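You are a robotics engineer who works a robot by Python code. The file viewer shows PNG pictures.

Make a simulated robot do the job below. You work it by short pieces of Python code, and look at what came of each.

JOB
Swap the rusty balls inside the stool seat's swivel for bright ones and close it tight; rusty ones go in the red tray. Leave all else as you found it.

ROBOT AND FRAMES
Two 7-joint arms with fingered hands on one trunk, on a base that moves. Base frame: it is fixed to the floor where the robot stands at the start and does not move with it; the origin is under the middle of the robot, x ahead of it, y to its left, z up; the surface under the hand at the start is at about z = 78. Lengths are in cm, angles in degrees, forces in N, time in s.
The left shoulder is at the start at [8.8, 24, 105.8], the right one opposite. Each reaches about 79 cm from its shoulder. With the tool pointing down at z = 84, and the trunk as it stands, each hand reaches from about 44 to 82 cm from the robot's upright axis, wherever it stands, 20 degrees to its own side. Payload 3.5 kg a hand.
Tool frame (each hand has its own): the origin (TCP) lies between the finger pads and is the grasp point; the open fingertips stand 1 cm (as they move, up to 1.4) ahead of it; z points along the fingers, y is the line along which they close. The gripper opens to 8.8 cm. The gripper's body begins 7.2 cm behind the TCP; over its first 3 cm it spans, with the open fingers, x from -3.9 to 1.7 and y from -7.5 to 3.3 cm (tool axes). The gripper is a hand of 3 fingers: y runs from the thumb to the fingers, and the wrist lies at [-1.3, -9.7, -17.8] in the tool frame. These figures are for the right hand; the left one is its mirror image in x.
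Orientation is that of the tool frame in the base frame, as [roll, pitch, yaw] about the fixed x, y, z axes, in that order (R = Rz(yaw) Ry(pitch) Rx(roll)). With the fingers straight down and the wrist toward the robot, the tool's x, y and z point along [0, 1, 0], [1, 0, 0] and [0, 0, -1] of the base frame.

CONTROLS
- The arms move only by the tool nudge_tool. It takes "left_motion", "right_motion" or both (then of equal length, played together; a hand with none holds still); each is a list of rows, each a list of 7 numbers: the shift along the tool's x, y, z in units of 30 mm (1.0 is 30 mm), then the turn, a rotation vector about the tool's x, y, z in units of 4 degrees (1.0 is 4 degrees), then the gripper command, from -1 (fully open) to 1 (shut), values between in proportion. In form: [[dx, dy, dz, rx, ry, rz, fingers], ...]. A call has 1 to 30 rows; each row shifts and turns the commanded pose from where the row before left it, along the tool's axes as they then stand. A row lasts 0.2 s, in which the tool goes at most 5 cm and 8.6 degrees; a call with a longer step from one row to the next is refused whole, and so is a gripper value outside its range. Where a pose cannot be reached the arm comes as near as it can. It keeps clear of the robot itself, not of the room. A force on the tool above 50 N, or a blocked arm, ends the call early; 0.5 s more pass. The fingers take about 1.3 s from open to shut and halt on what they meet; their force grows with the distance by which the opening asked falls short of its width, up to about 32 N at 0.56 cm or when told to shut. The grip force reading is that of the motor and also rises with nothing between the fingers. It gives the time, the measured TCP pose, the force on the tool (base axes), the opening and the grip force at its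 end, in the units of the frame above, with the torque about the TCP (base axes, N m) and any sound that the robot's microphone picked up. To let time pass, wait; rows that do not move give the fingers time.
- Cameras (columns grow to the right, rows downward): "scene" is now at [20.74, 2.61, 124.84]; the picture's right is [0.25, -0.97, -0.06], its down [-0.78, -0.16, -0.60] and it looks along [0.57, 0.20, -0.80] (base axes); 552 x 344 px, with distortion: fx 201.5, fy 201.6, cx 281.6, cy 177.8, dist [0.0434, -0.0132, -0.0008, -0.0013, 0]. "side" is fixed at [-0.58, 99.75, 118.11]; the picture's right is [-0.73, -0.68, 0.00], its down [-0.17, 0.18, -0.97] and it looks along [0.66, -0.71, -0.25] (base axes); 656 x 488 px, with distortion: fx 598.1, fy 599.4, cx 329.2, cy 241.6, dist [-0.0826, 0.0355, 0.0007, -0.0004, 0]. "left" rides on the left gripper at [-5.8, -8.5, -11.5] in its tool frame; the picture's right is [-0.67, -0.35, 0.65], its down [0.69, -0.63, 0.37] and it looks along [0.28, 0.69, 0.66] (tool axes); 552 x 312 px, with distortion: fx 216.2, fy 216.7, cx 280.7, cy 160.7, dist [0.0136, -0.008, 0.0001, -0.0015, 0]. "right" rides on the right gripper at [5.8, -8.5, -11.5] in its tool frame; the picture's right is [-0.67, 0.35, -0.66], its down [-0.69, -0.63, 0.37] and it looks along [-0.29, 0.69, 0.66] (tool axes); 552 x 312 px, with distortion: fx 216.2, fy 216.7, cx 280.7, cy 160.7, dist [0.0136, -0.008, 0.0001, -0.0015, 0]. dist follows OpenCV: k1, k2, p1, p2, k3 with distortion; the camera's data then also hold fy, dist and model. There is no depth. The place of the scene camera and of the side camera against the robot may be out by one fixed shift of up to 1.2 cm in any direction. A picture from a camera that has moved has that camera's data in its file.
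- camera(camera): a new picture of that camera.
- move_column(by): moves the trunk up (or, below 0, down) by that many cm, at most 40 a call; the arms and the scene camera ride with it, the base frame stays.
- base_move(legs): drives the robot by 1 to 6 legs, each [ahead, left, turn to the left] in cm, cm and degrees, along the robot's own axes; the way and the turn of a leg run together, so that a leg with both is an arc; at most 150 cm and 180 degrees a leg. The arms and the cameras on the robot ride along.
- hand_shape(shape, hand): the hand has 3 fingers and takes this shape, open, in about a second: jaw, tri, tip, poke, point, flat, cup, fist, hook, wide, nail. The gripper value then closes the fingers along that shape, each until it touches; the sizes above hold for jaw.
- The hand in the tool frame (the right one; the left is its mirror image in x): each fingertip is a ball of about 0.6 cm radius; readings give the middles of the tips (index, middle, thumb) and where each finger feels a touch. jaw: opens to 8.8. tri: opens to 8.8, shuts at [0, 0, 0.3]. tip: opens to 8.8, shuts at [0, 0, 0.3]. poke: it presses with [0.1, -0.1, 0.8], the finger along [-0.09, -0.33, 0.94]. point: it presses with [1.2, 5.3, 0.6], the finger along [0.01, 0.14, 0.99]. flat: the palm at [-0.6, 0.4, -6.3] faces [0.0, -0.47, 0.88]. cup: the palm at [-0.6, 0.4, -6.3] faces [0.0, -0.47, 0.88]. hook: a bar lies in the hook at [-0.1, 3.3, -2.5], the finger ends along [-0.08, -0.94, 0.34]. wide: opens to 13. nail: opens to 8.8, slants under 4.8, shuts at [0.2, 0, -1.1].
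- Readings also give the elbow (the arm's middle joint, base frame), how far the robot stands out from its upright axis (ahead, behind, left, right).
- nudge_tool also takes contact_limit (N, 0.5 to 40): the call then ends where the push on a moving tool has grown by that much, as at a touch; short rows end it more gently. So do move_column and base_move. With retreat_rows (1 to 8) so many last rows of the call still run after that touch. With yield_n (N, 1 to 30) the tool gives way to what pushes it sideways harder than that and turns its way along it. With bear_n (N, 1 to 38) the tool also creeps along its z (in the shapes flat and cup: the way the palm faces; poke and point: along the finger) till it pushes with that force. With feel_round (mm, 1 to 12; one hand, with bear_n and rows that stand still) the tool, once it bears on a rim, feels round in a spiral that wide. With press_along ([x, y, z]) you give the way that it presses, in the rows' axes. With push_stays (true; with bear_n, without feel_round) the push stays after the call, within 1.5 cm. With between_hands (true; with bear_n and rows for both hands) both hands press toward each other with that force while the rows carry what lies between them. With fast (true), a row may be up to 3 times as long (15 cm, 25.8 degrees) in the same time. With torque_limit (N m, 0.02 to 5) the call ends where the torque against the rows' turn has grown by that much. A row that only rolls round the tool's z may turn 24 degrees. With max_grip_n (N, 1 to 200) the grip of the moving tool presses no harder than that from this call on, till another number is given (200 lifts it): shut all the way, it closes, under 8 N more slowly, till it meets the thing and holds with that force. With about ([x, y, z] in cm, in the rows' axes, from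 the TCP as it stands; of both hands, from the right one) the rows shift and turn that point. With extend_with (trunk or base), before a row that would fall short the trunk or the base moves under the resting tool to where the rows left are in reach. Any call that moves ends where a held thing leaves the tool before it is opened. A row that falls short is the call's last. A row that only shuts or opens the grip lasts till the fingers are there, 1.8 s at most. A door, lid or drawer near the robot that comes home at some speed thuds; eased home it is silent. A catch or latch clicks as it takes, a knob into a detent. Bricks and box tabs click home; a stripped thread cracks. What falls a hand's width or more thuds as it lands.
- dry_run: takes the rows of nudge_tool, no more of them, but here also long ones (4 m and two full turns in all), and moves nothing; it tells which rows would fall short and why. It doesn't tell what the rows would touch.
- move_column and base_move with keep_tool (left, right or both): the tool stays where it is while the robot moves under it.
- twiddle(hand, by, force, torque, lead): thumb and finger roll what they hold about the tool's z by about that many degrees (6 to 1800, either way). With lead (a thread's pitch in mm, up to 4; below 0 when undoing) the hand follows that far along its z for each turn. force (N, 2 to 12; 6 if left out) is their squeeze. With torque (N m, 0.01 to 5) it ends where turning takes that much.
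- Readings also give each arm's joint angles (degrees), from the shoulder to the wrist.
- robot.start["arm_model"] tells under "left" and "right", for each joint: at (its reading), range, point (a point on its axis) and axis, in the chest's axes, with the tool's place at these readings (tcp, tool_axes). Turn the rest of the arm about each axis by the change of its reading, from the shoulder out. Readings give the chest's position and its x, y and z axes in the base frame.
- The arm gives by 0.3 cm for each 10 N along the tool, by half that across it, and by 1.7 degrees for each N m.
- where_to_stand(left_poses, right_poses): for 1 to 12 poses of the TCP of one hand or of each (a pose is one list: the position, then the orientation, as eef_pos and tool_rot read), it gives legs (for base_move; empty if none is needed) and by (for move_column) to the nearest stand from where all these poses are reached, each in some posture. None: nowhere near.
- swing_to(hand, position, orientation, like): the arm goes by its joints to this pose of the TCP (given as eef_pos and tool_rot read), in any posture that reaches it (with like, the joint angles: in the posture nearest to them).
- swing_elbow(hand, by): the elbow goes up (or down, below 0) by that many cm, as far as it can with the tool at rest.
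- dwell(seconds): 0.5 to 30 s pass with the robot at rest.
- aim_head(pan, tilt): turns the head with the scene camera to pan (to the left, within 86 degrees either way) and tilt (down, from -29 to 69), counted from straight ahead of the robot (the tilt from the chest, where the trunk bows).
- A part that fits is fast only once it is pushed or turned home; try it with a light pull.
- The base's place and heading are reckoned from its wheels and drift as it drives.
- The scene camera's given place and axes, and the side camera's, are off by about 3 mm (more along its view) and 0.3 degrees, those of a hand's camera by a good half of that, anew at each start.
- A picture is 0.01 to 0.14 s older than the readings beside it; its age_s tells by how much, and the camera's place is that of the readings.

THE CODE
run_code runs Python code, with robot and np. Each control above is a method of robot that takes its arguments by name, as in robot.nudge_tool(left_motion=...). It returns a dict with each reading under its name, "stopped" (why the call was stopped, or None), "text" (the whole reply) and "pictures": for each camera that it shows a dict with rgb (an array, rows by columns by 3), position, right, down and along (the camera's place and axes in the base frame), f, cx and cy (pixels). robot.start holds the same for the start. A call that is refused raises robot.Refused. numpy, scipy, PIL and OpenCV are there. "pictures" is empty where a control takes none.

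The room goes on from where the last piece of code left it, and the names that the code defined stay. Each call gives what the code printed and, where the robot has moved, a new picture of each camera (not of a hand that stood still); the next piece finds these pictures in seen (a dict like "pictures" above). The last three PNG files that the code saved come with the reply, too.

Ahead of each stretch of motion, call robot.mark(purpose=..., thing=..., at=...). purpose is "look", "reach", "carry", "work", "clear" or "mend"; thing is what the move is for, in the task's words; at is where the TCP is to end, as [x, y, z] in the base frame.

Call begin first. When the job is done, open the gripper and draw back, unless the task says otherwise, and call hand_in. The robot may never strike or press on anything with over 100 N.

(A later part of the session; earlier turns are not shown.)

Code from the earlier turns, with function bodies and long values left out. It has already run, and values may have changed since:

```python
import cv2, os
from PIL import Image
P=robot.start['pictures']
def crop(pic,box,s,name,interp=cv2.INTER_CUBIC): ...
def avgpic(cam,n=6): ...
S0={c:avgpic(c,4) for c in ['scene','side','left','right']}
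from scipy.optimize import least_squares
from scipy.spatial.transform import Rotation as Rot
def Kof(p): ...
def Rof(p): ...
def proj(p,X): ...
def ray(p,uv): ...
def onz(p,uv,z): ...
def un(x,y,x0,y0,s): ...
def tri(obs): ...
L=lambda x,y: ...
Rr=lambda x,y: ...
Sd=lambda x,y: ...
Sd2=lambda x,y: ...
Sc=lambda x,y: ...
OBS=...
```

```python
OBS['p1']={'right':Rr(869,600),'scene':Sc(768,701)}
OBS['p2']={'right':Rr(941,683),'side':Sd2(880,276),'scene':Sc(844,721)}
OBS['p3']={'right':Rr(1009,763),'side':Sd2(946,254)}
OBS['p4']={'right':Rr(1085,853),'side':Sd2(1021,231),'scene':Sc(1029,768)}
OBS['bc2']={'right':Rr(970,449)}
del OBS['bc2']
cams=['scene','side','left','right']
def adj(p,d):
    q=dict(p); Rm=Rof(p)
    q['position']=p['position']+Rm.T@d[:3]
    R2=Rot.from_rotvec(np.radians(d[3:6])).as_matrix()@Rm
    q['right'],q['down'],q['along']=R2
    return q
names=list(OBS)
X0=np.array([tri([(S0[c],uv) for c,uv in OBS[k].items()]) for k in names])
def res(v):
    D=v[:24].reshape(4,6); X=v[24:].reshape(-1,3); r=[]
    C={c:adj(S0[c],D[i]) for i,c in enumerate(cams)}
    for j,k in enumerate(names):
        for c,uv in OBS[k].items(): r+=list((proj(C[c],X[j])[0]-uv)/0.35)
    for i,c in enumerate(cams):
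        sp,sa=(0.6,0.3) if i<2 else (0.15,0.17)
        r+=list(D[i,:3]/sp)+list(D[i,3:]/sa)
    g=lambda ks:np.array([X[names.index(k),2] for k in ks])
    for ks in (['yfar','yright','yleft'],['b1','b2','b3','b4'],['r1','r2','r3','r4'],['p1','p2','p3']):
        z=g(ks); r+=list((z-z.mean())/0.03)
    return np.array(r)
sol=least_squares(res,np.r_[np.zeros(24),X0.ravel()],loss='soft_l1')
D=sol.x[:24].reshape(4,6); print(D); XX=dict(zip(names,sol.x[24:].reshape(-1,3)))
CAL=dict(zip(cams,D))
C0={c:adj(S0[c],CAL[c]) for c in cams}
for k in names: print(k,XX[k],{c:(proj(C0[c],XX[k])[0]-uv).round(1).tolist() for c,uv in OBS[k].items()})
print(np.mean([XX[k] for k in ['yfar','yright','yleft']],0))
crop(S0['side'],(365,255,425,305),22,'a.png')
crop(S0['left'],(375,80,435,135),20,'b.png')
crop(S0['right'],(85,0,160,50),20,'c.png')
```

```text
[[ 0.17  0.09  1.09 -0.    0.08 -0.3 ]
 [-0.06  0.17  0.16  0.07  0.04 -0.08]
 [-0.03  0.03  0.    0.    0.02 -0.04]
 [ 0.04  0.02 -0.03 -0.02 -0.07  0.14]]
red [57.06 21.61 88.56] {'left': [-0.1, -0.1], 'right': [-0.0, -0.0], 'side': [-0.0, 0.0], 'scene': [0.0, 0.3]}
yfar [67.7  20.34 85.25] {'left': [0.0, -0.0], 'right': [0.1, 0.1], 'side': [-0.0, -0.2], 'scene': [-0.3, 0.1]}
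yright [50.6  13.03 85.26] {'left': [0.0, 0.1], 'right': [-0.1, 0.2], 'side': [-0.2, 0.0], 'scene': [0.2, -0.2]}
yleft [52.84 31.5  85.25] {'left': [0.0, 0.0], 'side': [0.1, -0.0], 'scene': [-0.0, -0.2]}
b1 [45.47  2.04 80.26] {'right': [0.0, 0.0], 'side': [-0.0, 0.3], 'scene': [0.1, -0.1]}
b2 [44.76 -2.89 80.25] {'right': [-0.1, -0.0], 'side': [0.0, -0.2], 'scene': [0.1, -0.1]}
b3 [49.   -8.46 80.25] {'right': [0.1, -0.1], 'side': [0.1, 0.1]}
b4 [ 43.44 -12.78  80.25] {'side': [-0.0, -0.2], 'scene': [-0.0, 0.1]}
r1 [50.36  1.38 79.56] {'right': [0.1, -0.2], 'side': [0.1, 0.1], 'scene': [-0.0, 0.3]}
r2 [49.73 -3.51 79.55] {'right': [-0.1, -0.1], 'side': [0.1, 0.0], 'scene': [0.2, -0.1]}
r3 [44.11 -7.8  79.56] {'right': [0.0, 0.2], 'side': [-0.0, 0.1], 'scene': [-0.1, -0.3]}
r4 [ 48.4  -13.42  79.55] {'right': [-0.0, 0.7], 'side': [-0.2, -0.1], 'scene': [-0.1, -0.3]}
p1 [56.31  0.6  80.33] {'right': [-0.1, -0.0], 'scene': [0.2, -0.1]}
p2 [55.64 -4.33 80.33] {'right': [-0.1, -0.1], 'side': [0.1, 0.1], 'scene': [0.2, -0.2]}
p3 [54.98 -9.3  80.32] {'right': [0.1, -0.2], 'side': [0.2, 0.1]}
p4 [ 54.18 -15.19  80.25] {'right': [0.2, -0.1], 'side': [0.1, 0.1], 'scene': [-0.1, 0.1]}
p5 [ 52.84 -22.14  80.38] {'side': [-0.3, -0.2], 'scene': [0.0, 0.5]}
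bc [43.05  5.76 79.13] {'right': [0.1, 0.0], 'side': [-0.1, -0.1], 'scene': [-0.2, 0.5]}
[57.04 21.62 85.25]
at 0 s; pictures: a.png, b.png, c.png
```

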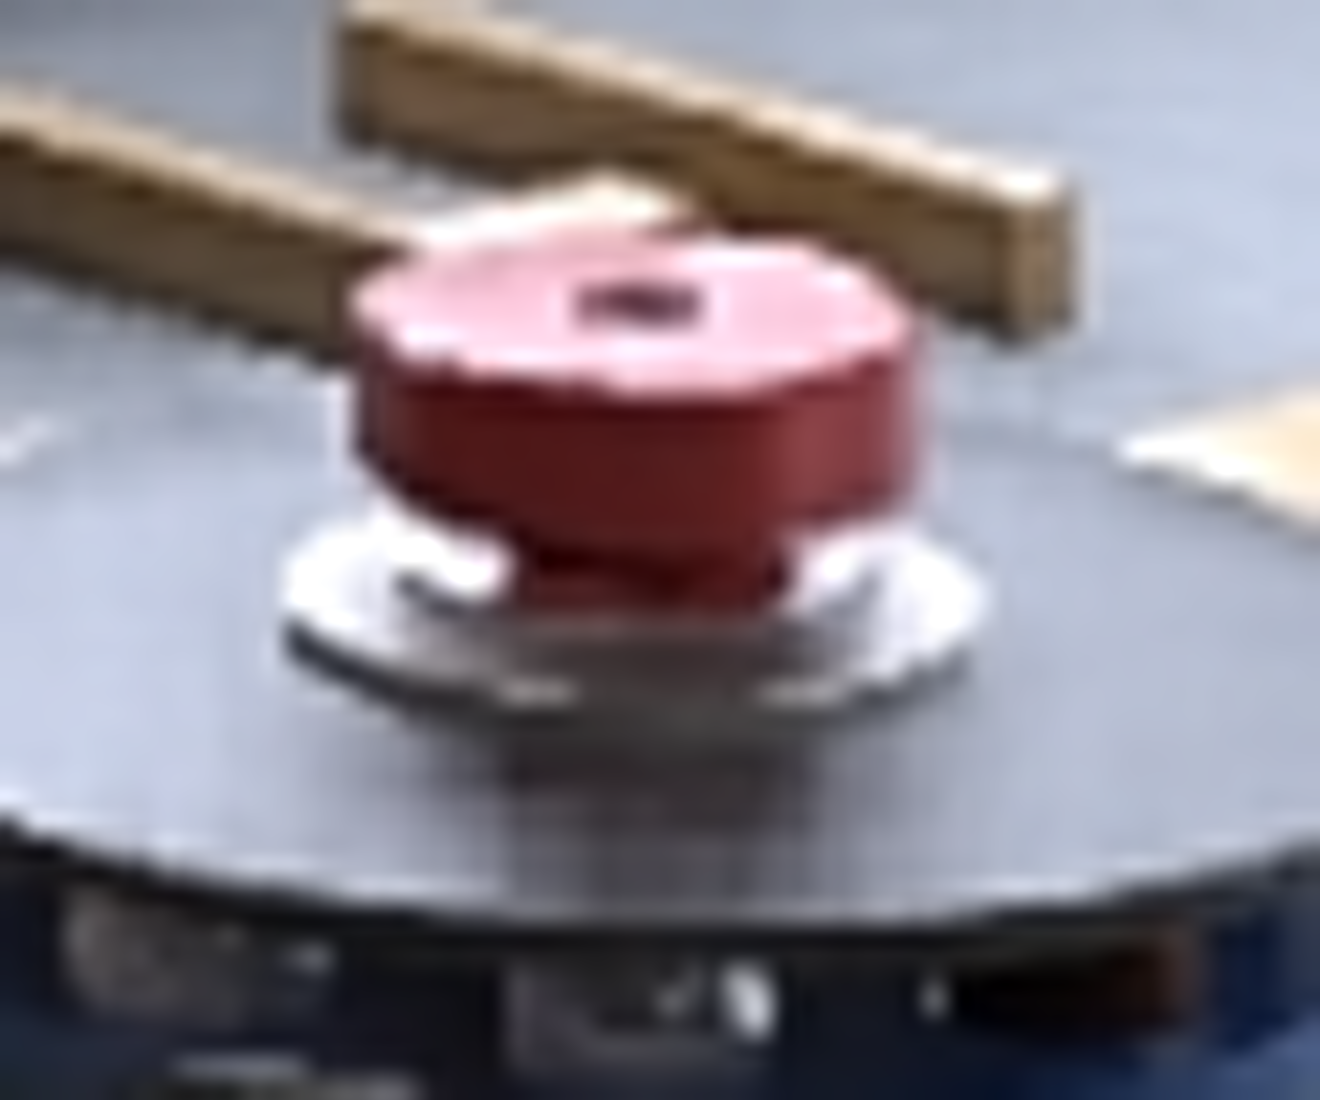

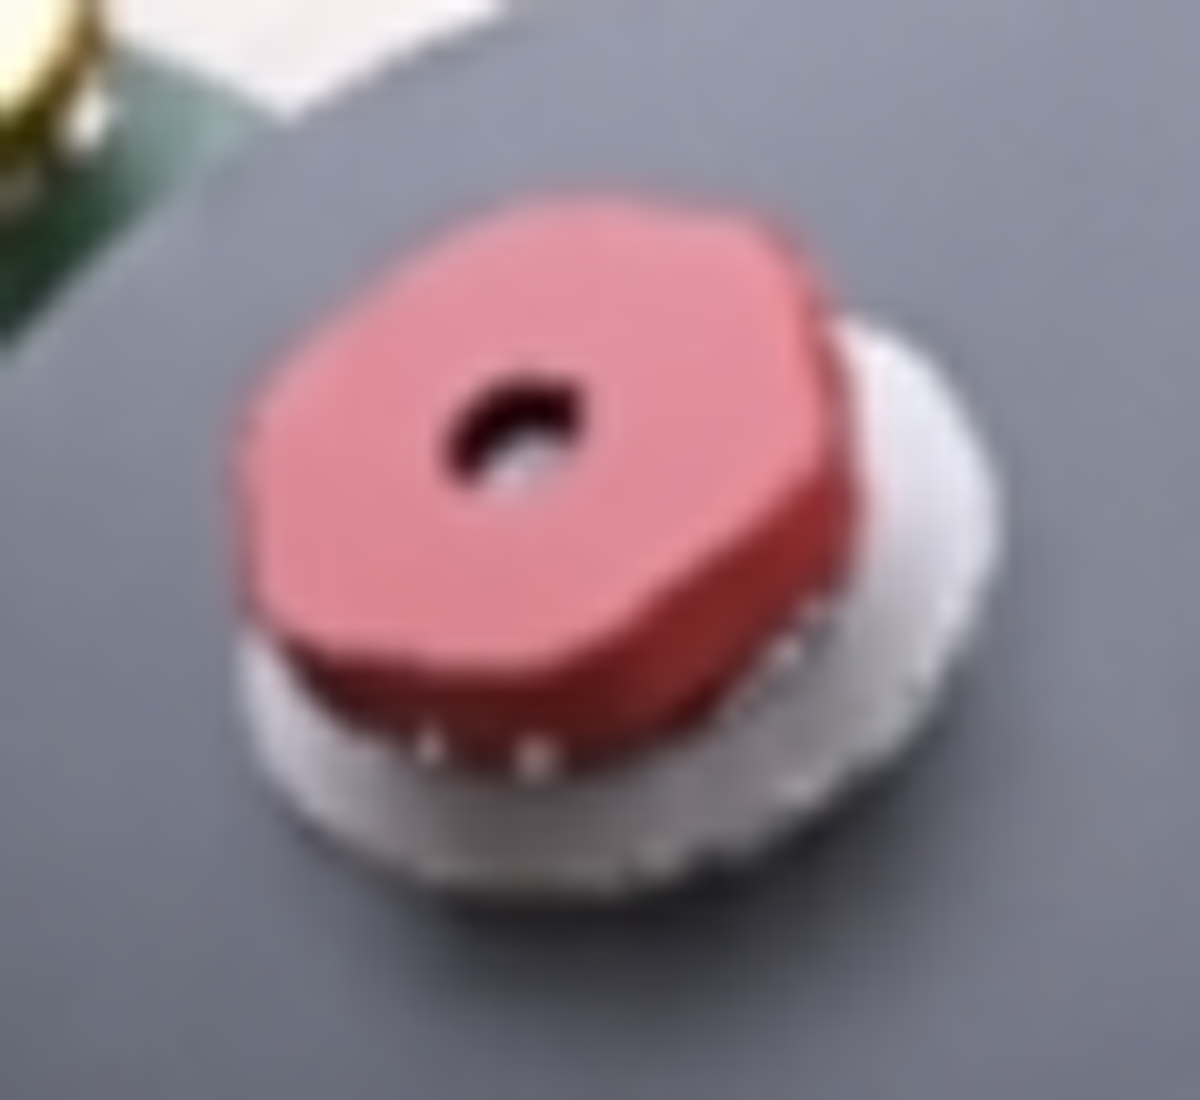

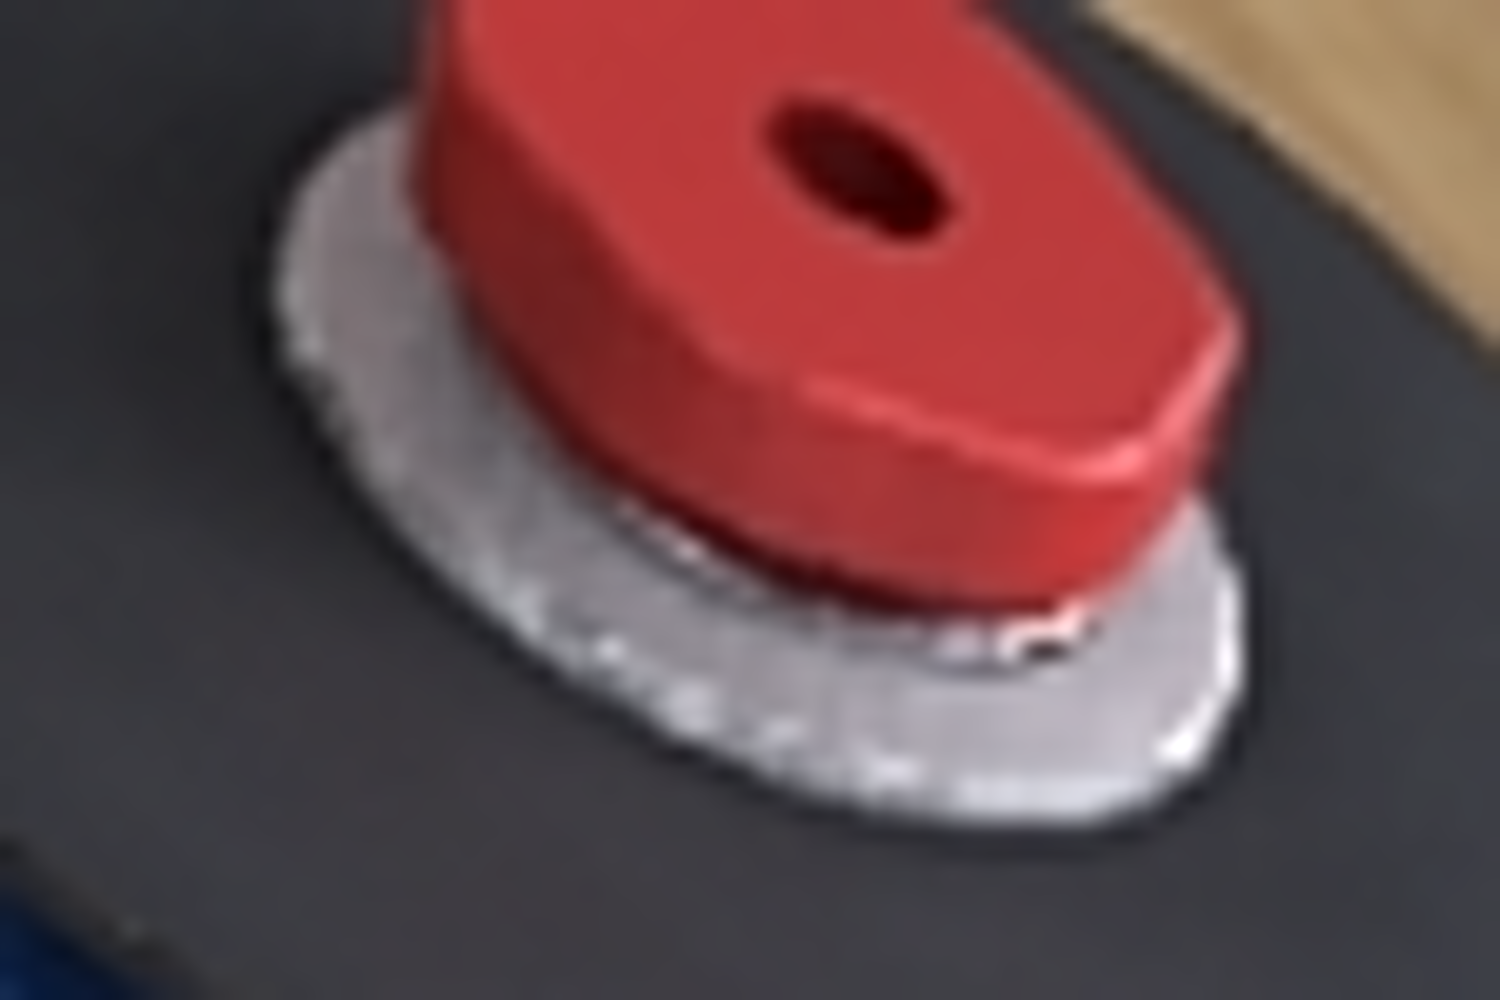

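```python
AX=np.array([57.05,21.62])
def circ(c,r,z,n=180):
    a=np.linspace(0,2*np.pi,n); return np.stack([c[0]+r*np.cos(a),c[1]+r*np.sin(a),np.full(n,z)],1)
def fitcirc(obs,c0,r0,z0,fixc=True):
    def f(v):
        c=c0 if fixc else v[2:4]
        out=[]
        for p,uv in obs:
            X=onz(p,uv,v[1]); 
            q=c+(X[:2]-c)/np.linalg.norm(X[:2]-c)*v[0]
            pts=proj(p,circ(c,v[0],v[1],1500))
            out.append(np.min(np.linalg.norm(pts-uv,axis=1))*np.sign(np.linalg.norm(X[:2]-c)-v[0]))
        return out
    s=least_squares(f,[r0,z0]+([] if fixc else list(c0)),diff_step=1e-4); return s.x,np.round(s.fun,2)
def over(p,box,s,name,curves=[],pts=[]):
    x0,y0,x1,y1=box
    c=cv2.resize(np.ascontiguousarray(p['rgb'][y0:y1,x0:x1]),None,fx=s,fy=s,interpolation=cv2.INTER_CUBIC)
    cols=[(255,255,0),(0,255,0),(0,255,255),(255,0,255),(255,128,0),(255,255,255)]
    for i,cv in enumerate(curves):
        uv=(proj(p,cv)-[x0,y0]+.5)*s-.5
        cv2.polylines(c,[np.round(uv*16).astype(np.int32)],False,cols[i%6],1,cv2.LINE_AA,4)
    for X in pts:
        uv=(proj(p,X)[0]-[x0,y0]+.5)*s-.5
        cv2.drawMarker(c,tuple(int(round(t)) for t in uv),(0,255,0),cv2.MARKER_CROSS,14,1)
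    if name: Image.fromarray(c).save(name)
    return c
cl,cr,cs,cc=C0['left'],C0['right'],C0['side'],C0['scene']
# plate top
o=[(cl,L(*q)) for q in [(620,272),(272,540),(825,430),(450,316),(740,298)]]+[(cs,Sd(*q)) for q in [(248,345),(1030,365),(640,466),(900,262)]]+[(cr,Rr(696,185))]
print('plate',fitcirc(o,AX,6,86))
a=lambda x,y:un(x,y,365,255,22); b=lambda x,y:un(x,y,375,80,20); c_=lambda x,y:un(x,y,85,0,20)
o=[(cs,a(*q)) for q in [(282,590),(987,600),(540,695),(800,697)]]+[(cl,b(*q)) for q in [(1000,520),(240,680),(900,330)]]+[(cr,c_(*q)) for q in [(275,280),(1243,630),(350,120)]]
print('white',fitcirc(o,AX,2.5,86.5))
o=[(cs,a(*q)) for q in [(395,560),(880,565),(470,600)]]+[(cr,c_(*q)) for q in [(1000,660),(680,550),(1085,625)]]+[(cl,b(*q)) for q in [(535,760),(790,645),(430,745)]]
print('steel',fitcirc(o,AX,1.6,86.8))
print('nut corners')
for q in [(590,192),(775,222),(825,450),(560,660),(275,630),(238,440)]:
    X=onz(cl,b(*q),88.56); d=X[:2]-AX; print(X,np.linalg.norm(d),np.degrees(np.arctan2(d[1],d[0])))
for q in [(1240,330),(1110,470),(730,370),(440,50)]:
    X=onz(cr,c_(*q),88.56); d=X[:2]-AX; print(X,np.linalg.norm(d),np.degrees(np.arctan2(d[1],d[0])))
for q in [(450,465),(585,400)]:
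    X=onz(cl,b(*q),88.56); d=X[:2]-AX; print('hole',np.linalg.norm(d))
def zat(p,uv,c,r):
    # height at which the ray meets the near side of a cylinder
    d=ray(p,uv); o=p['position']; e=o[:2]-c
    A=d[:2]@d[:2]; B=2*e@d[:2]; Cc=e@e-r*r; t=(-B-np.sqrt(B*B-4*A*Cc))/2/A; return (o+t*d)
print('nut head bottom',zat(cs,a(660,575),AX,2.0),'top',zat(cs,a(660,395),AX,2.0),'neck bottom',zat(cs,a(650,620),AX,1.0))
print('px per cm',598.1/((np.r_[AX,87]-cs['position'])@cs['along']))
```

```text
plate (array([ 6.56, 85.87]), array([-0.11, -0.02,  0.17, -0.21, -0.1 ,  0.25,  0.43, -0.35,  0.26, -0.53]))
white (array([ 2.74, 86.25]), array([-0.27, -0.05, -0.11,  0.06,  0.04, -0.11,  0.17,  0.31, -0.42,  0.13]))
steel (array([ 1.84, 86.58]), array([ 0.1 ,  0.36, -0.03,  0.61, -0.05,  0.29, -0.67, -0.31, -0.54]))
nut corners
[58.25 19.86 88.56] 2.1303133347253413 -55.59940573439707
[56.86 19.43 88.56] 2.193396827165302 -95.00412056918155
[55.07 20.64 88.56] 2.211919233418564 -153.76377272674029
[55.25 22.81 88.56] 2.1545734429839247 146.46240419642325
[57.23 23.75 88.56] 2.1389003300199154 85.07126642524351
[58.86 22.73 88.56] 2.1228907888544883 31.571193971618456
[58.63 20.13 88.56] 2.169198307627466 -43.287951250022225
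[56.76 19.43 88.56] 2.2046632767926204 -97.48999568644975
[54.97 20.55 88.56] 2.336416691935198 -152.71380792504786
[55.16 22.77 88.56] 2.2136719176341693 148.5831820060556
hole 0.4852182863088309
hole 0.4966800682002449
nut head bottom [55.7  23.09 87.03] top [55.73 23.12 88.45] neck bottom [56.34 22.33 86.34]
px per cm 5.9204336692436454
at 0 s; pictures: none, as the robot has not moved
```

```python
cv=[circ(AX,6.5,85.87),circ(AX,2.7,86.25),circ(AX,6.1,84.6),circ(AX,6.9,83.6),circ(AX,15,83.3)]
over(cs,(340,255,450,325),13,'a.png',cv)
over(cl,(355,65,475,165),11,'b.png',cv)
crop(S0['side'],(125,325,270,415),9,'c.png')
for n,q in {'t1':(25,537),'t2':(103,461),'t3':(228,487),'t4':(160,565)}.items(): print(n,onz(cc,Sc(*q),80.5))
for n,q in {'H1a':(572,428),'H1b':(690,434),'H1c':(556,476),'H1d':(679,484),'H2a':(748,394),'H2b':(722,455),'H2c':(813,405),'H2d':(790,466),'H3a':(848,462),'H3b':(826,534),'H3c':(920,473)}.items(): print(n,onz(cc,Sc(*q),79.5))
print('sheet',onz(cc,Sc(120,424),78),onz(cc,Sc(500,487),78))
for n in ['b1','b2','b3']:
    print(n,np.linalg.norm(XX[n]-cr['position']),(XX[n]-cr['position'])@cr['along'])
```

```text
t1 [61.4  63.36 80.5 ]
t2 [72.14 62.91 80.5 ]
t3 [70.77 49.34 80.5 ]
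t4 [60.48 49.91 80.5 ]
H1a [85.71 21.72 79.5 ]
H1b [86.41 10.75 79.5 ]
H1c [78.52 21.38 79.5 ]
H1d [79.15 10.52 79.5 ]
H2a [93.46  6.37 79.5 ]
H2b [83.75  7.47 79.5 ]
H2c [92.45  0.3  79.5 ]
H2d [83.06  1.51 79.5 ]
H3a [84.34 -3.25 79.5 ]
H3b [74.73 -2.06 79.5 ]
H3c [83.67 -9.1  79.5 ]
sheet [80.97 68.29 78.  ] [78.06 26.67 78.  ]
b1 35.78261117032888 31.548686600095067
b2 35.965532267354824 32.47998026201631
b3 38.918512643248306 37.006930289337525
at 0 s; pictures: a.png, b.png, c.png
```

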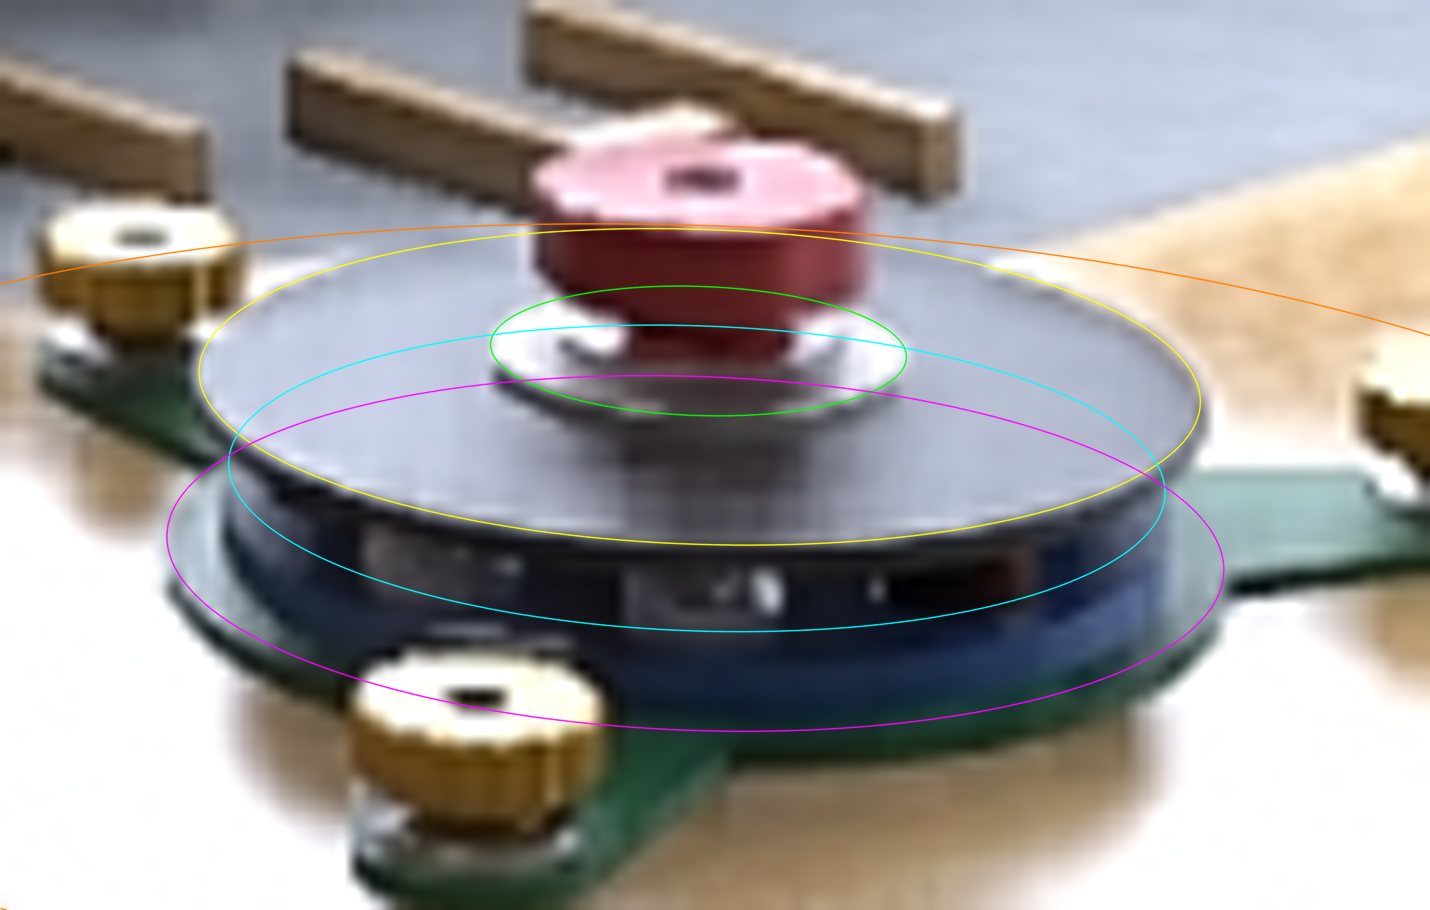

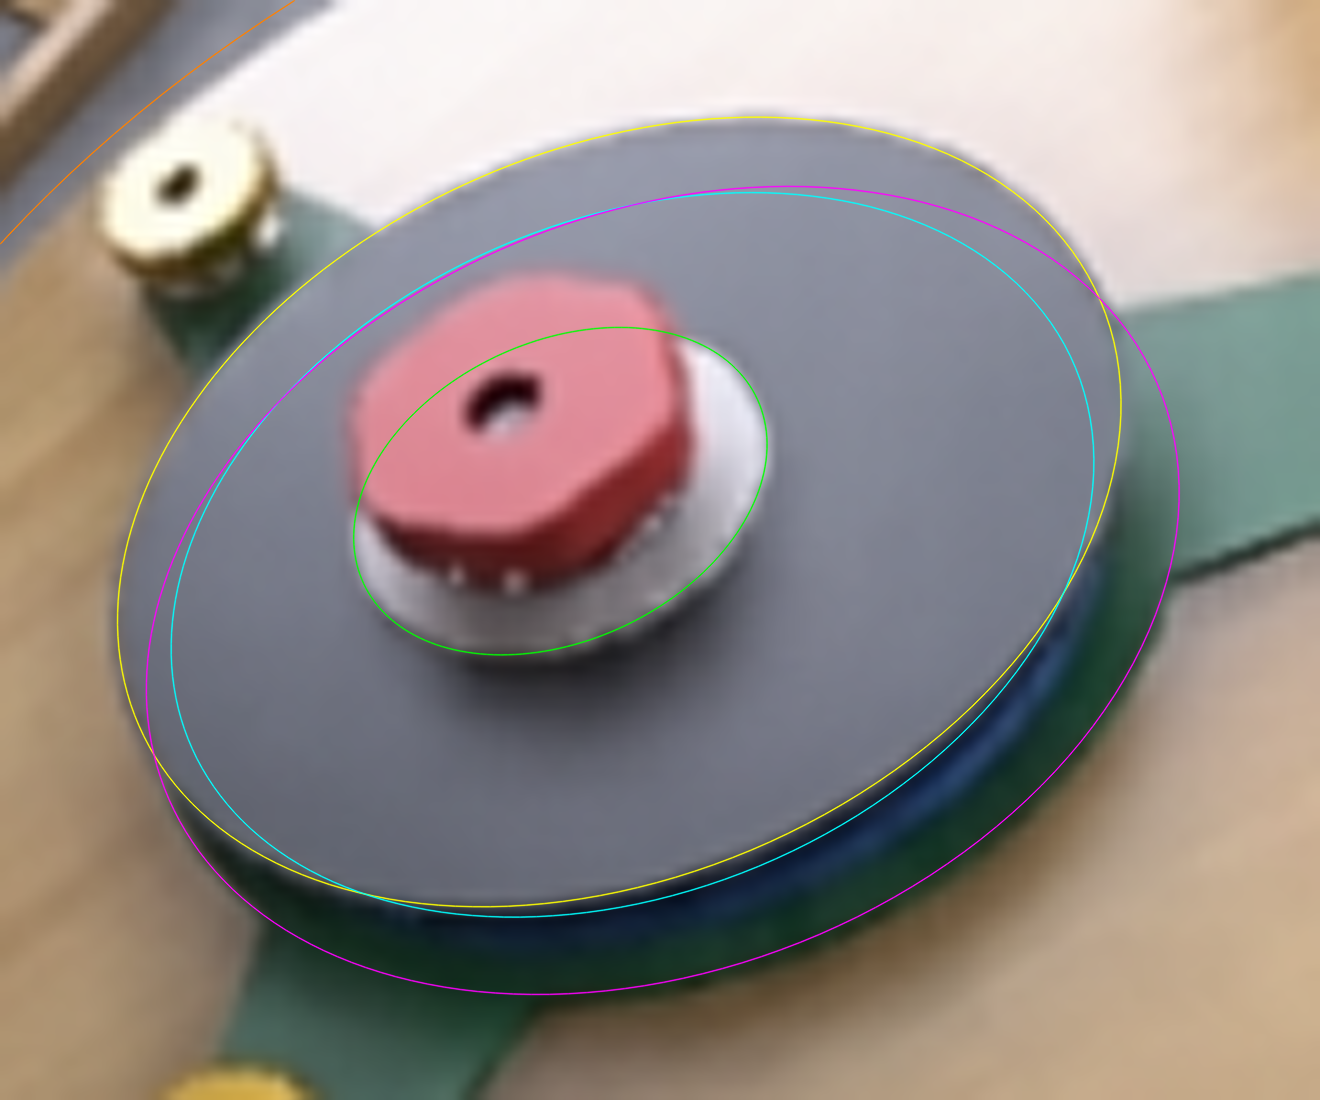

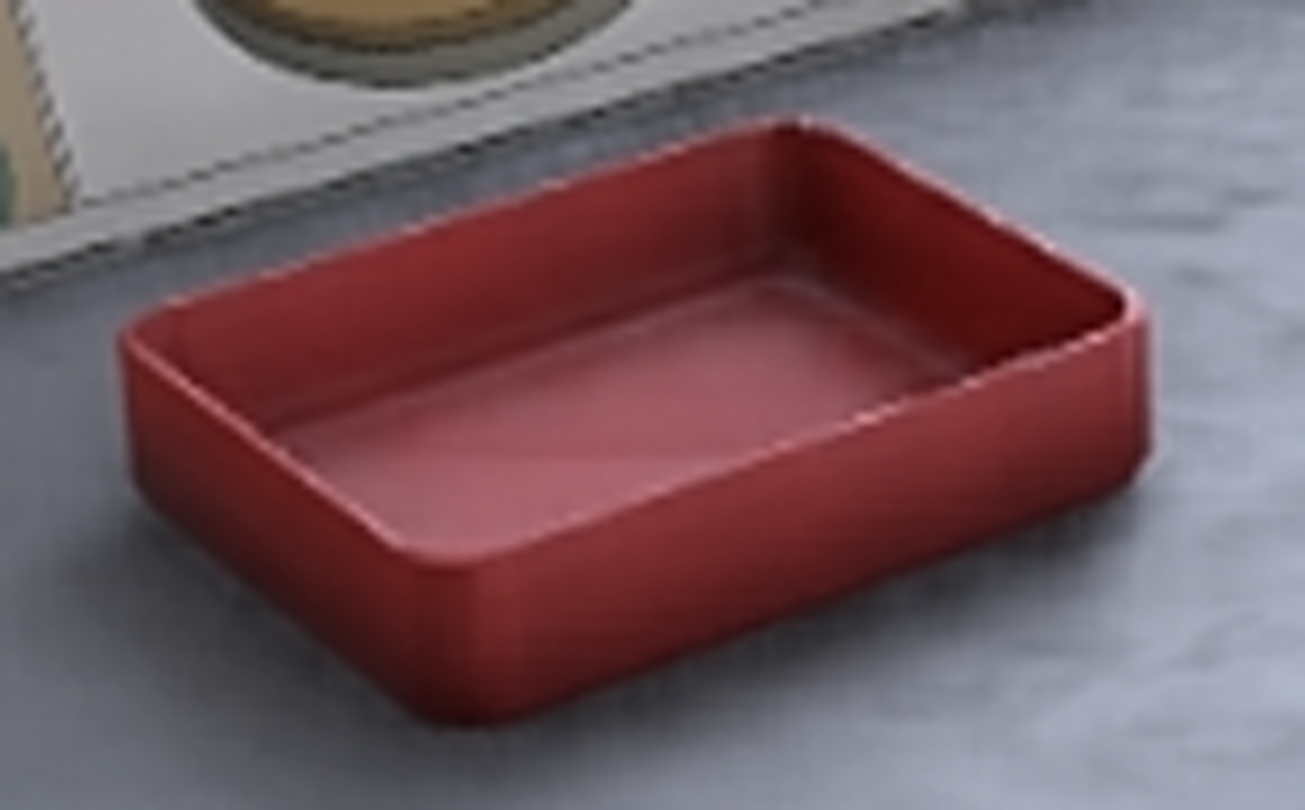

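```python
from scipy.spatial.transform import Slerp
ST={'r':robot.start}
def upd(r):
    for k,v in r.items():
        if k not in('pictures',): STATE[k]=v
    return r
STATE={}; upd(robot.start)
def pose(h):
    return np.array(STATE[h+'_eef_pos'],float),Rot.from_euler('xyz',STATE[h+'_tool_rot'],degrees=True)
def down(az=0,tilt=None):
    # fingers down; az = heading of the tool's y in the base frame
    return Rot.from_euler('xyz',[180,0,90+az],degrees=True)
def gcmd(gap,full=8.8): return float(np.clip(1-2*gap/full,-1,1))
def path(p0,R0,wps,n=None,vmax=3.0,wmax=6.0,rad=2.5):
    """poses along rounded waypoints [(pos,Rot)], eased at both ends"""
    Pp=[np.array(p0,float)]+[np.array(w[0],float) for w in wps]
    Rs=[R0]+[w[1] for w in wps]
    seg=[max(np.linalg.norm(Pp[i+1]-Pp[i]),np.degrees((Rs[i].inv()*Rs[i+1]).magnitude())*vmax/wmax,1e-3) for i in range(len(wps))]
    s=np.r_[0,np.cumsum(seg)]; T=s[-1]
    sl=Slerp(s,Rot.concatenate(Rs))
    lin=lambda u:np.array([np.interp(u,s,[p[k] for p in Pp]) for k in range(3)])
    def pos(u):
        for i in range(1,len(s)-1):
            r=min(rad,seg[i-1]/2,seg[i]/2)
            if abs(u-s[i])<r:
                t=(u-s[i]+r)/(2*r); return (1-t)**2*lin(s[i]-r)+2*t*(1-t)*Pp[i]+t*t*lin(s[i]+r)
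        return lin(u)
    if n is None: n=int(np.ceil(T/vmax))+(2 if T>vmax else 1)
    w=np.ones(n)
    if n>=5: w[0]=w[-1]=0.35; w[1]=w[-2]=0.75
    elif n>=3: w[0]=w[-1]=0.6
    u=np.cumsum(w)/w.sum()*T; u[-1]=T
    return [(pos(x),sl(min(x,T))) for x in u]
def torows(p0,R0,ps,g):
    rows=[]; p,R=np.array(p0,float),R0
    gs=g if hasattr(g,'__len__') else [g]*len(ps)
    for (q,Q),gg in zip(ps,gs):
        rows.append([float(x) for x in np.r_[R.inv().apply(q-p)/3,np.degrees((R.inv()*Q).as_rotvec())/4,gg]]); p,R=q,Q
    return rows
def plan(h,wps,g,**k):
    p,R=pose(h); return torows(p,R,path(p,R,wps,**k),g)
def show(r,hs=('left','right')):
    print('t',r.get('time'),'stopped:',r.get('stopped'))
    for h in hs:
        if h+'_eef_pos' in r:
            print(h,r[h+'_eef_pos'],r[h+'_tool_rot'],'F',r[h+'_wrist_force'],'T',r[h+'_ft_torque'],'gap',r[h+'_finger_gap'],'grip',r[h+'_grasp_force'],r.get(h+'_fingertips'))
    ex=[l for l in r['text'].split('\n') if not any(l.startswith(x) for x in('time','left_eef','left_tool','left_wrist','left_ft','left_finger_gap','left_grasp','left_shape','left_fingertips','left_joint','left_elbow','right_eef','right_tool','right_wrist','right_ft','right_finger_gap','right_grasp','right_shape','right_fingertips','right_joint','right_elbow','trunk','robot x','stands','chest','head'))]
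    if ex: print('  |',' | '.join(ex))
def dry(h,wps):
    p,R=pose(h); rows=torows(p,R,[(np.array(w[0],float),w[1]) for w in wps],-1)
    return robot.dry_run(**{h+'_motion':rows})['text']
D0=down(0)
print(dry('left',[([57.05,21.62,94],D0),([57.05,21.62,88],D0),([57.05,21.62,94],D0),([60,42,90],D0),([60,42,79],D0),([60,42,92],D0),([66,56,88],D0),([66,56,80],D0),([60,30,93],D0),([45.5,2,90],D0),([45.5,2,80.5],D0),([44.8,-2.9,80.5],D0),([49,-8.5,80.5],D0),([43.4,-12.8,80.5],D0)]))
for az in (0,20,40):
    print(az,dry('right',[([57.05,21.62,95],down(az)),([57.05,21.62,86.5],down(az)),([57.05,21.62,95],down(az)),([65,-12,92],down(az)),([79,-5.6,81],down(az))]))
```

```text
left hand would fall short: row 12, 13, 14 (row 12: the arm would meet the other arm; short by 3.4 cm and 0.0 degrees; another posture of the arm reaches the last pose; with extend_with the robot looks for a place from which the rows are in reach)
left fingertips at the last pose, as now bent (base frame): [[48.2, -13.3, 80.4], [48.3, -11.9, 80.3], [38.3, -12.8, 80.5]]
0 right hand would fall short: row 1, 2, 3, 5 (row 1: the arm would meet the robot's body; short by 3.0 cm and 0.0 degrees; the last pose is in reach with the trunk moved by -15.0 cm; with extend_with the robot looks for a place from which the rows are in reach)
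right fingertips at the last pose, as now bent (base frame): [[83.9, -5.3, 80.9], [84.0, -6.7, 80.8], [74.0, -5.7, 81.0]]
20 right hand would fall short: row 5 (row 5: joint 7 at its end (1 is at the shoulder); short by 6.0 cm and 0.0 degrees; the last pose is in reach with the trunk moved by -15.0 cm; with extend_with the robot looks for a place from which the rows are in reach)
right fingertips at the last pose, as now bent (base frame): [[83.4, -3.6, 80.9], [84.0, -4.9, 80.8], [74.3, -7.5, 81.0]]
40 right hand would fall short: row 4, 5 (row 4: joint 7 at its end (1 is at the shoulder); short by 6.2 cm and 0.0 degrees; the last pose is in reach with the trunk moved by -10.0 cm; with extend_with the robot looks for a place from which the rows are in reach)
right fingertips at the last pose, as now bent (base frame): [[82.4, -2.2, 80.9], [83.4, -3.2, 80.8], [75.2, -9.0, 81.0]]
at 0 s; pictures: scene, side
```

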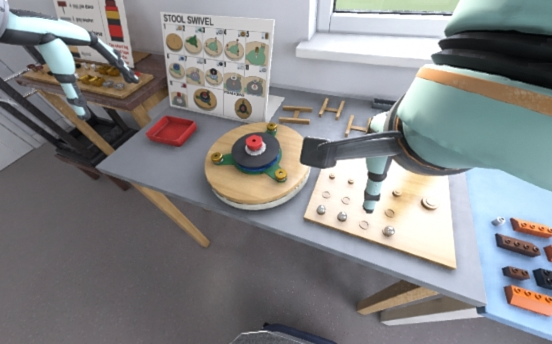

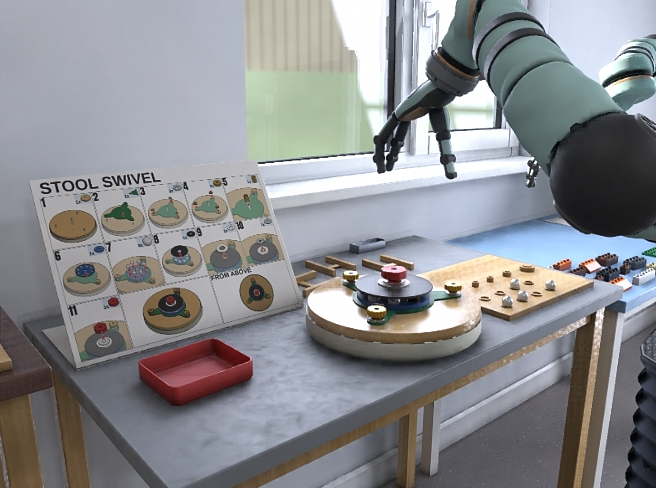

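```python
def go(h,wps,g,n=None,vmax=3.0,wmax=6.0,rad=2.5,pad=0,**kw):
    rows=plan(h,wps,g,n=n,vmax=vmax,wmax=wmax,rad=rad)
    rows+=[[0,0,0,0,0,0,rows[-1][6]]]*pad
    r=upd(robot.nudge_tool(**{h+'_motion':rows},**kw)); show(r,(h,)); return r
robot.mark(purpose='reach',thing='red nut of the swivel',at=[57.05,21.62,88.05])
r=upd(robot.hand_shape(shape='tip',hand='left')); show(r,('left',))
DN=down(-3)
r=go('left',[([57.05,21.62,97],DN),([57.05,21.62,92],DN)],gcmd(6.0))
print(r['text'])
```

```text
t 0.9 stopped: None
left [43.13, 36.49, 107.94] [-179.8, 0.2, 90.0] F [-0.3, -0.5, -0.5] T [-0.01, 0.0, -0.03] gap 8.79 grip 0.0 [[-0.12, 4.87, 0.11], [0.77, -0.34, -3.5], [0.04, -5.02, 0.11]]
t 4.4 stopped: None
left [57.19, 21.6, 92.17] [179.7, 0.0, 87.0] F [0.0, -1.0, 0.0] T [0.0, -0.01, 0.01] gap 5.75 grip 0.1 [[0.0, 3.59, 0.28], [0.76, -0.29, -3.94], [-0.03, -3.75, 0.33]]
  | left joints allow a turn about the tool's z of: [70.0, -10.0]
time: 4.4
left_eef_pos: [57.19, 21.6, 92.17]
left_tool_rot: [179.7, 0.0, 87.0]
left_wrist_force: [0.0, -1.0, 0.0]
left_ft_torque: [0.0, -0.01, 0.01]
left_finger_gap: 5.75
left_grasp_force: 0.1
left_shape: tip
left_fingertips: [[0.0, 3.59, 0.28], [0.76, -0.29, -3.94], [-0.03, -3.75, 0.33]]
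left_joint angles: [-46.5, 146.3, 56.5, 105.3, 91.3, -49.2, 81.4]
left_elbow: [27.09, 40.88, 121.53]
right_eef_pos: [40.26, -3.04, 101.7]
right_tool_rot: [-179.8, 0.1, 90.1]
right_wrist_force: [0.0, 0.4, 0.0]
right_ft_torque: [0.01, 0.02, 0.01]
right_finger_gap: 8.75
right_grasp_force: 0.0
right_shape: jaw
right_fingertips: [[0.48, 4.94, 0.11], [-0.87, 5.03, 0.26], [0.01, -5.03, 0.12]]
right_joint angles: [131.9, 52.8, -81.2, 131.5, -128.7, 105.2, -104.9]
right_elbow: [33.97, -32.55, 124.71]
left joints allow a turn about the tool's z of: [70.0, -10.0]
trunk travel left (down, up): [-15.0, 30.5]
robot x, y, heading: [-0.35, -0.44, 0.1]
stands out: [61.9, 23.4, 48.7, 38.4]
chest position: [4.72, 0.06, 106.72]
chest axes: [[0.9697, -0.0002, -0.2445], [0.0, 1.0, -0.0006], [0.2445, 0.0006, 0.9697]]
head pan, tilt: [15.0, 39.1]
at 4 s; pictures: scene, left, side
```

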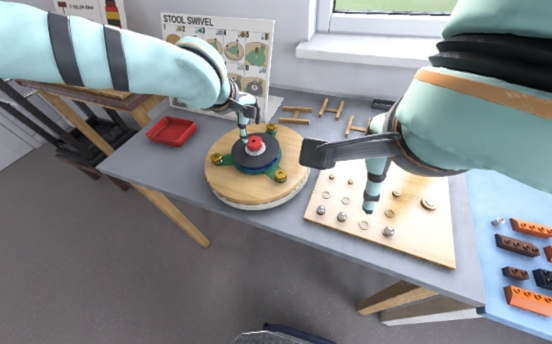

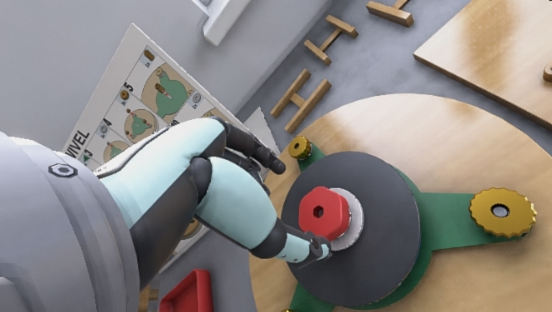

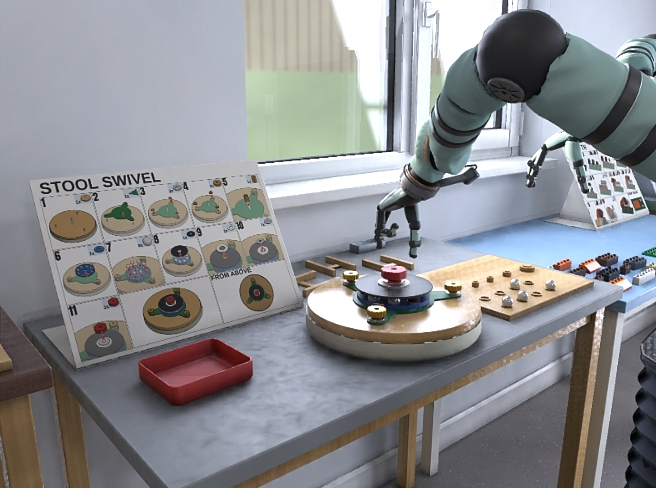

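```python
def hp(h,n=4):
    return adj(avgpic(h,n),CAL[h])
pl=hp('left'); PL1=pl
hexp=np.array([[AX[0]+2.2*np.cos(np.radians(26.5+60*k)),AX[1]+2.2*np.sin(np.radians(26.5+60*k)),88.56] for k in range(7)])
over(pl,(270,130,440,312),7,'a.png',[circ(AX,6.55,85.87),circ(AX,2.72,86.25),hexp,circ(AX,0.49,88.56)],[XX['yfar']])
over(pl,(460,180,552,250),10,'b.png',[circ(XX['yright'],0.35,85.25),circ(XX['yright'],1.4,85.25)])
print(pl['position'])
```

```text
[ 48.16  16.27 103.7 ]
at 4 s; pictures: a.png, b.png
```

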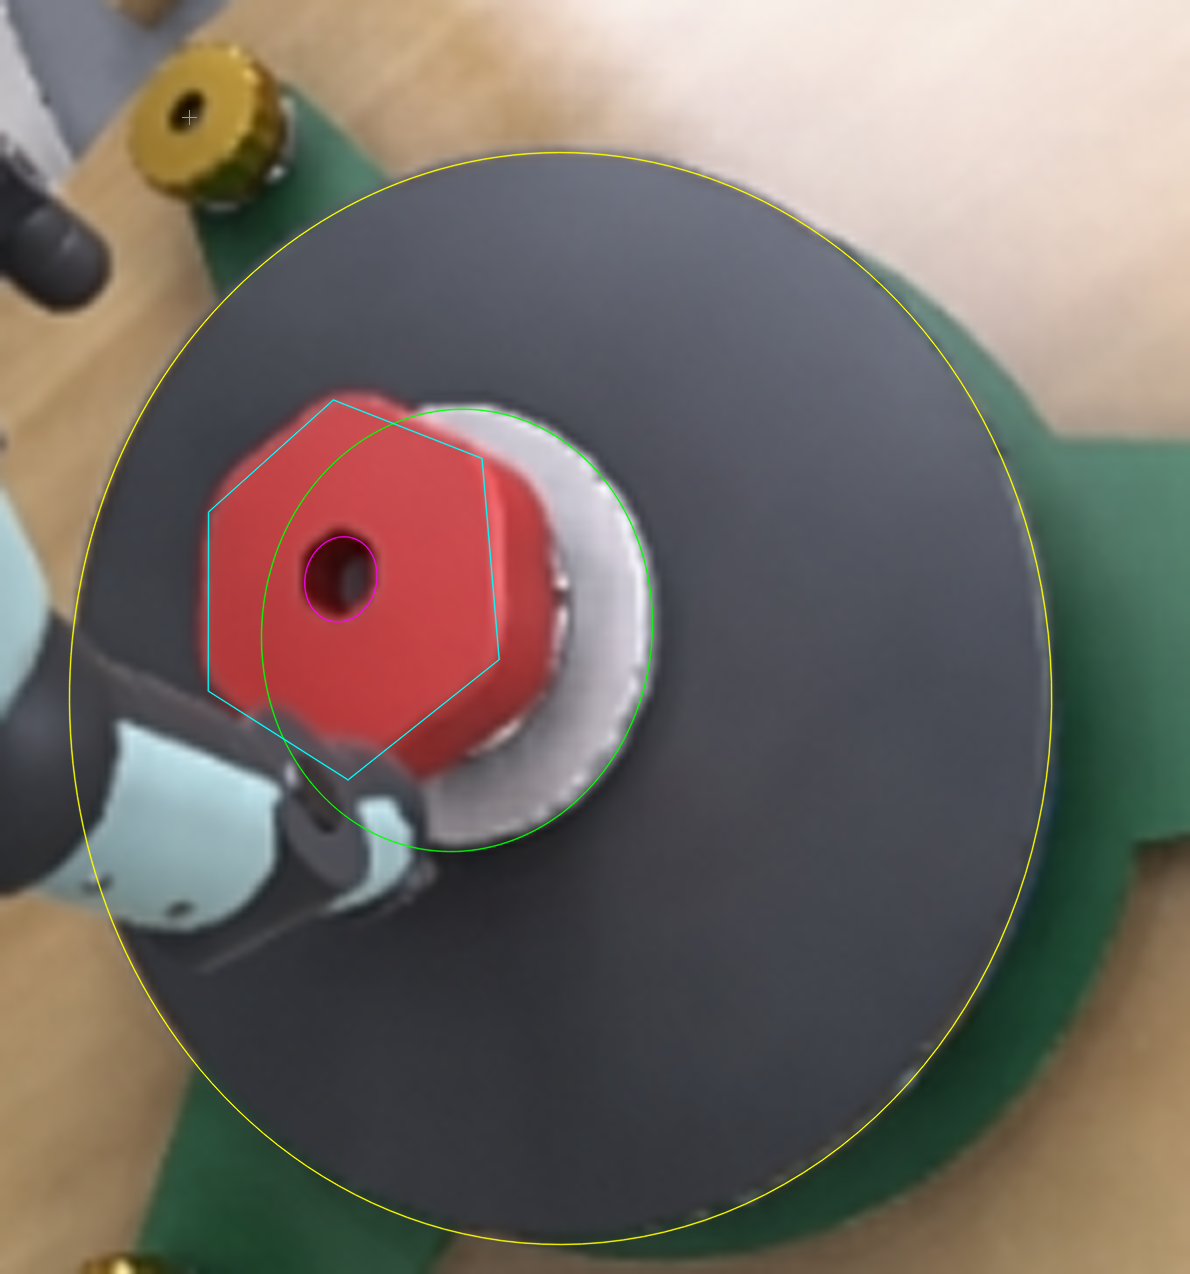

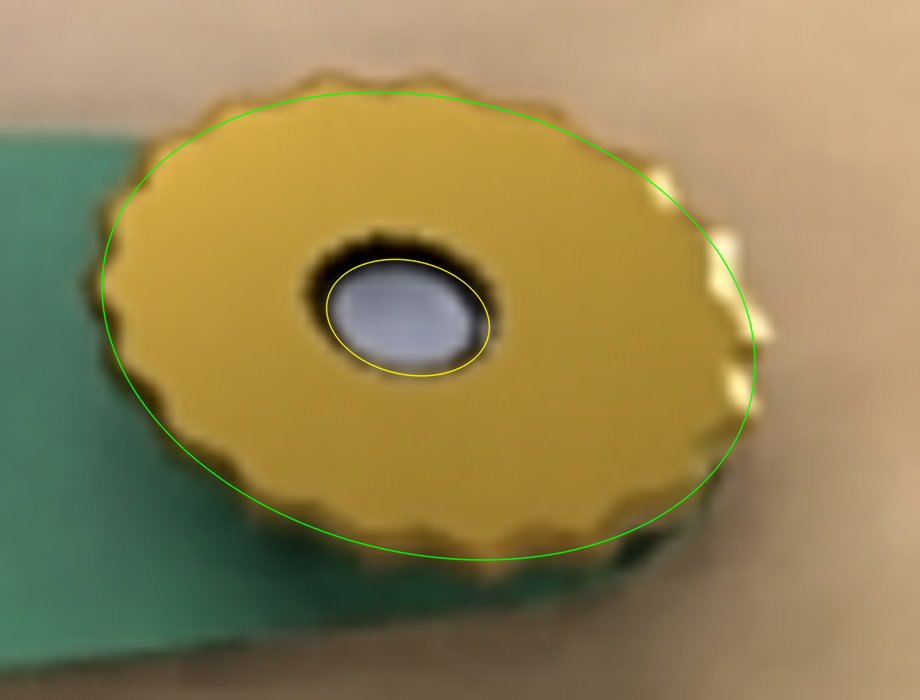

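```python
AX=np.array([57.09,21.61])
r=go('left',[([57.09,21.61,88.05],DN)],gcmd(5.4),n=4)
print(STATE['left_joint angles'])
```

```text
t 5.7 stopped: None
left [57.02, 21.63, 88.16] [179.8, 0.0, 86.9] F [0.1, -0.2, -0.3] T [0.01, -0.02, -0.01] gap 5.36 grip 0.1 [[0.05, 3.37, 0.23], [0.76, -0.29, -3.94], [0.05, -3.43, 0.27]]
  | left joints allow a turn about the tool's z of: [20.0, -10.0]
[-55.2, 146.0, 61.4, 106.0, 82.4, -49.6, 86.5]
at 6 s; pictures: scene, left, side
```

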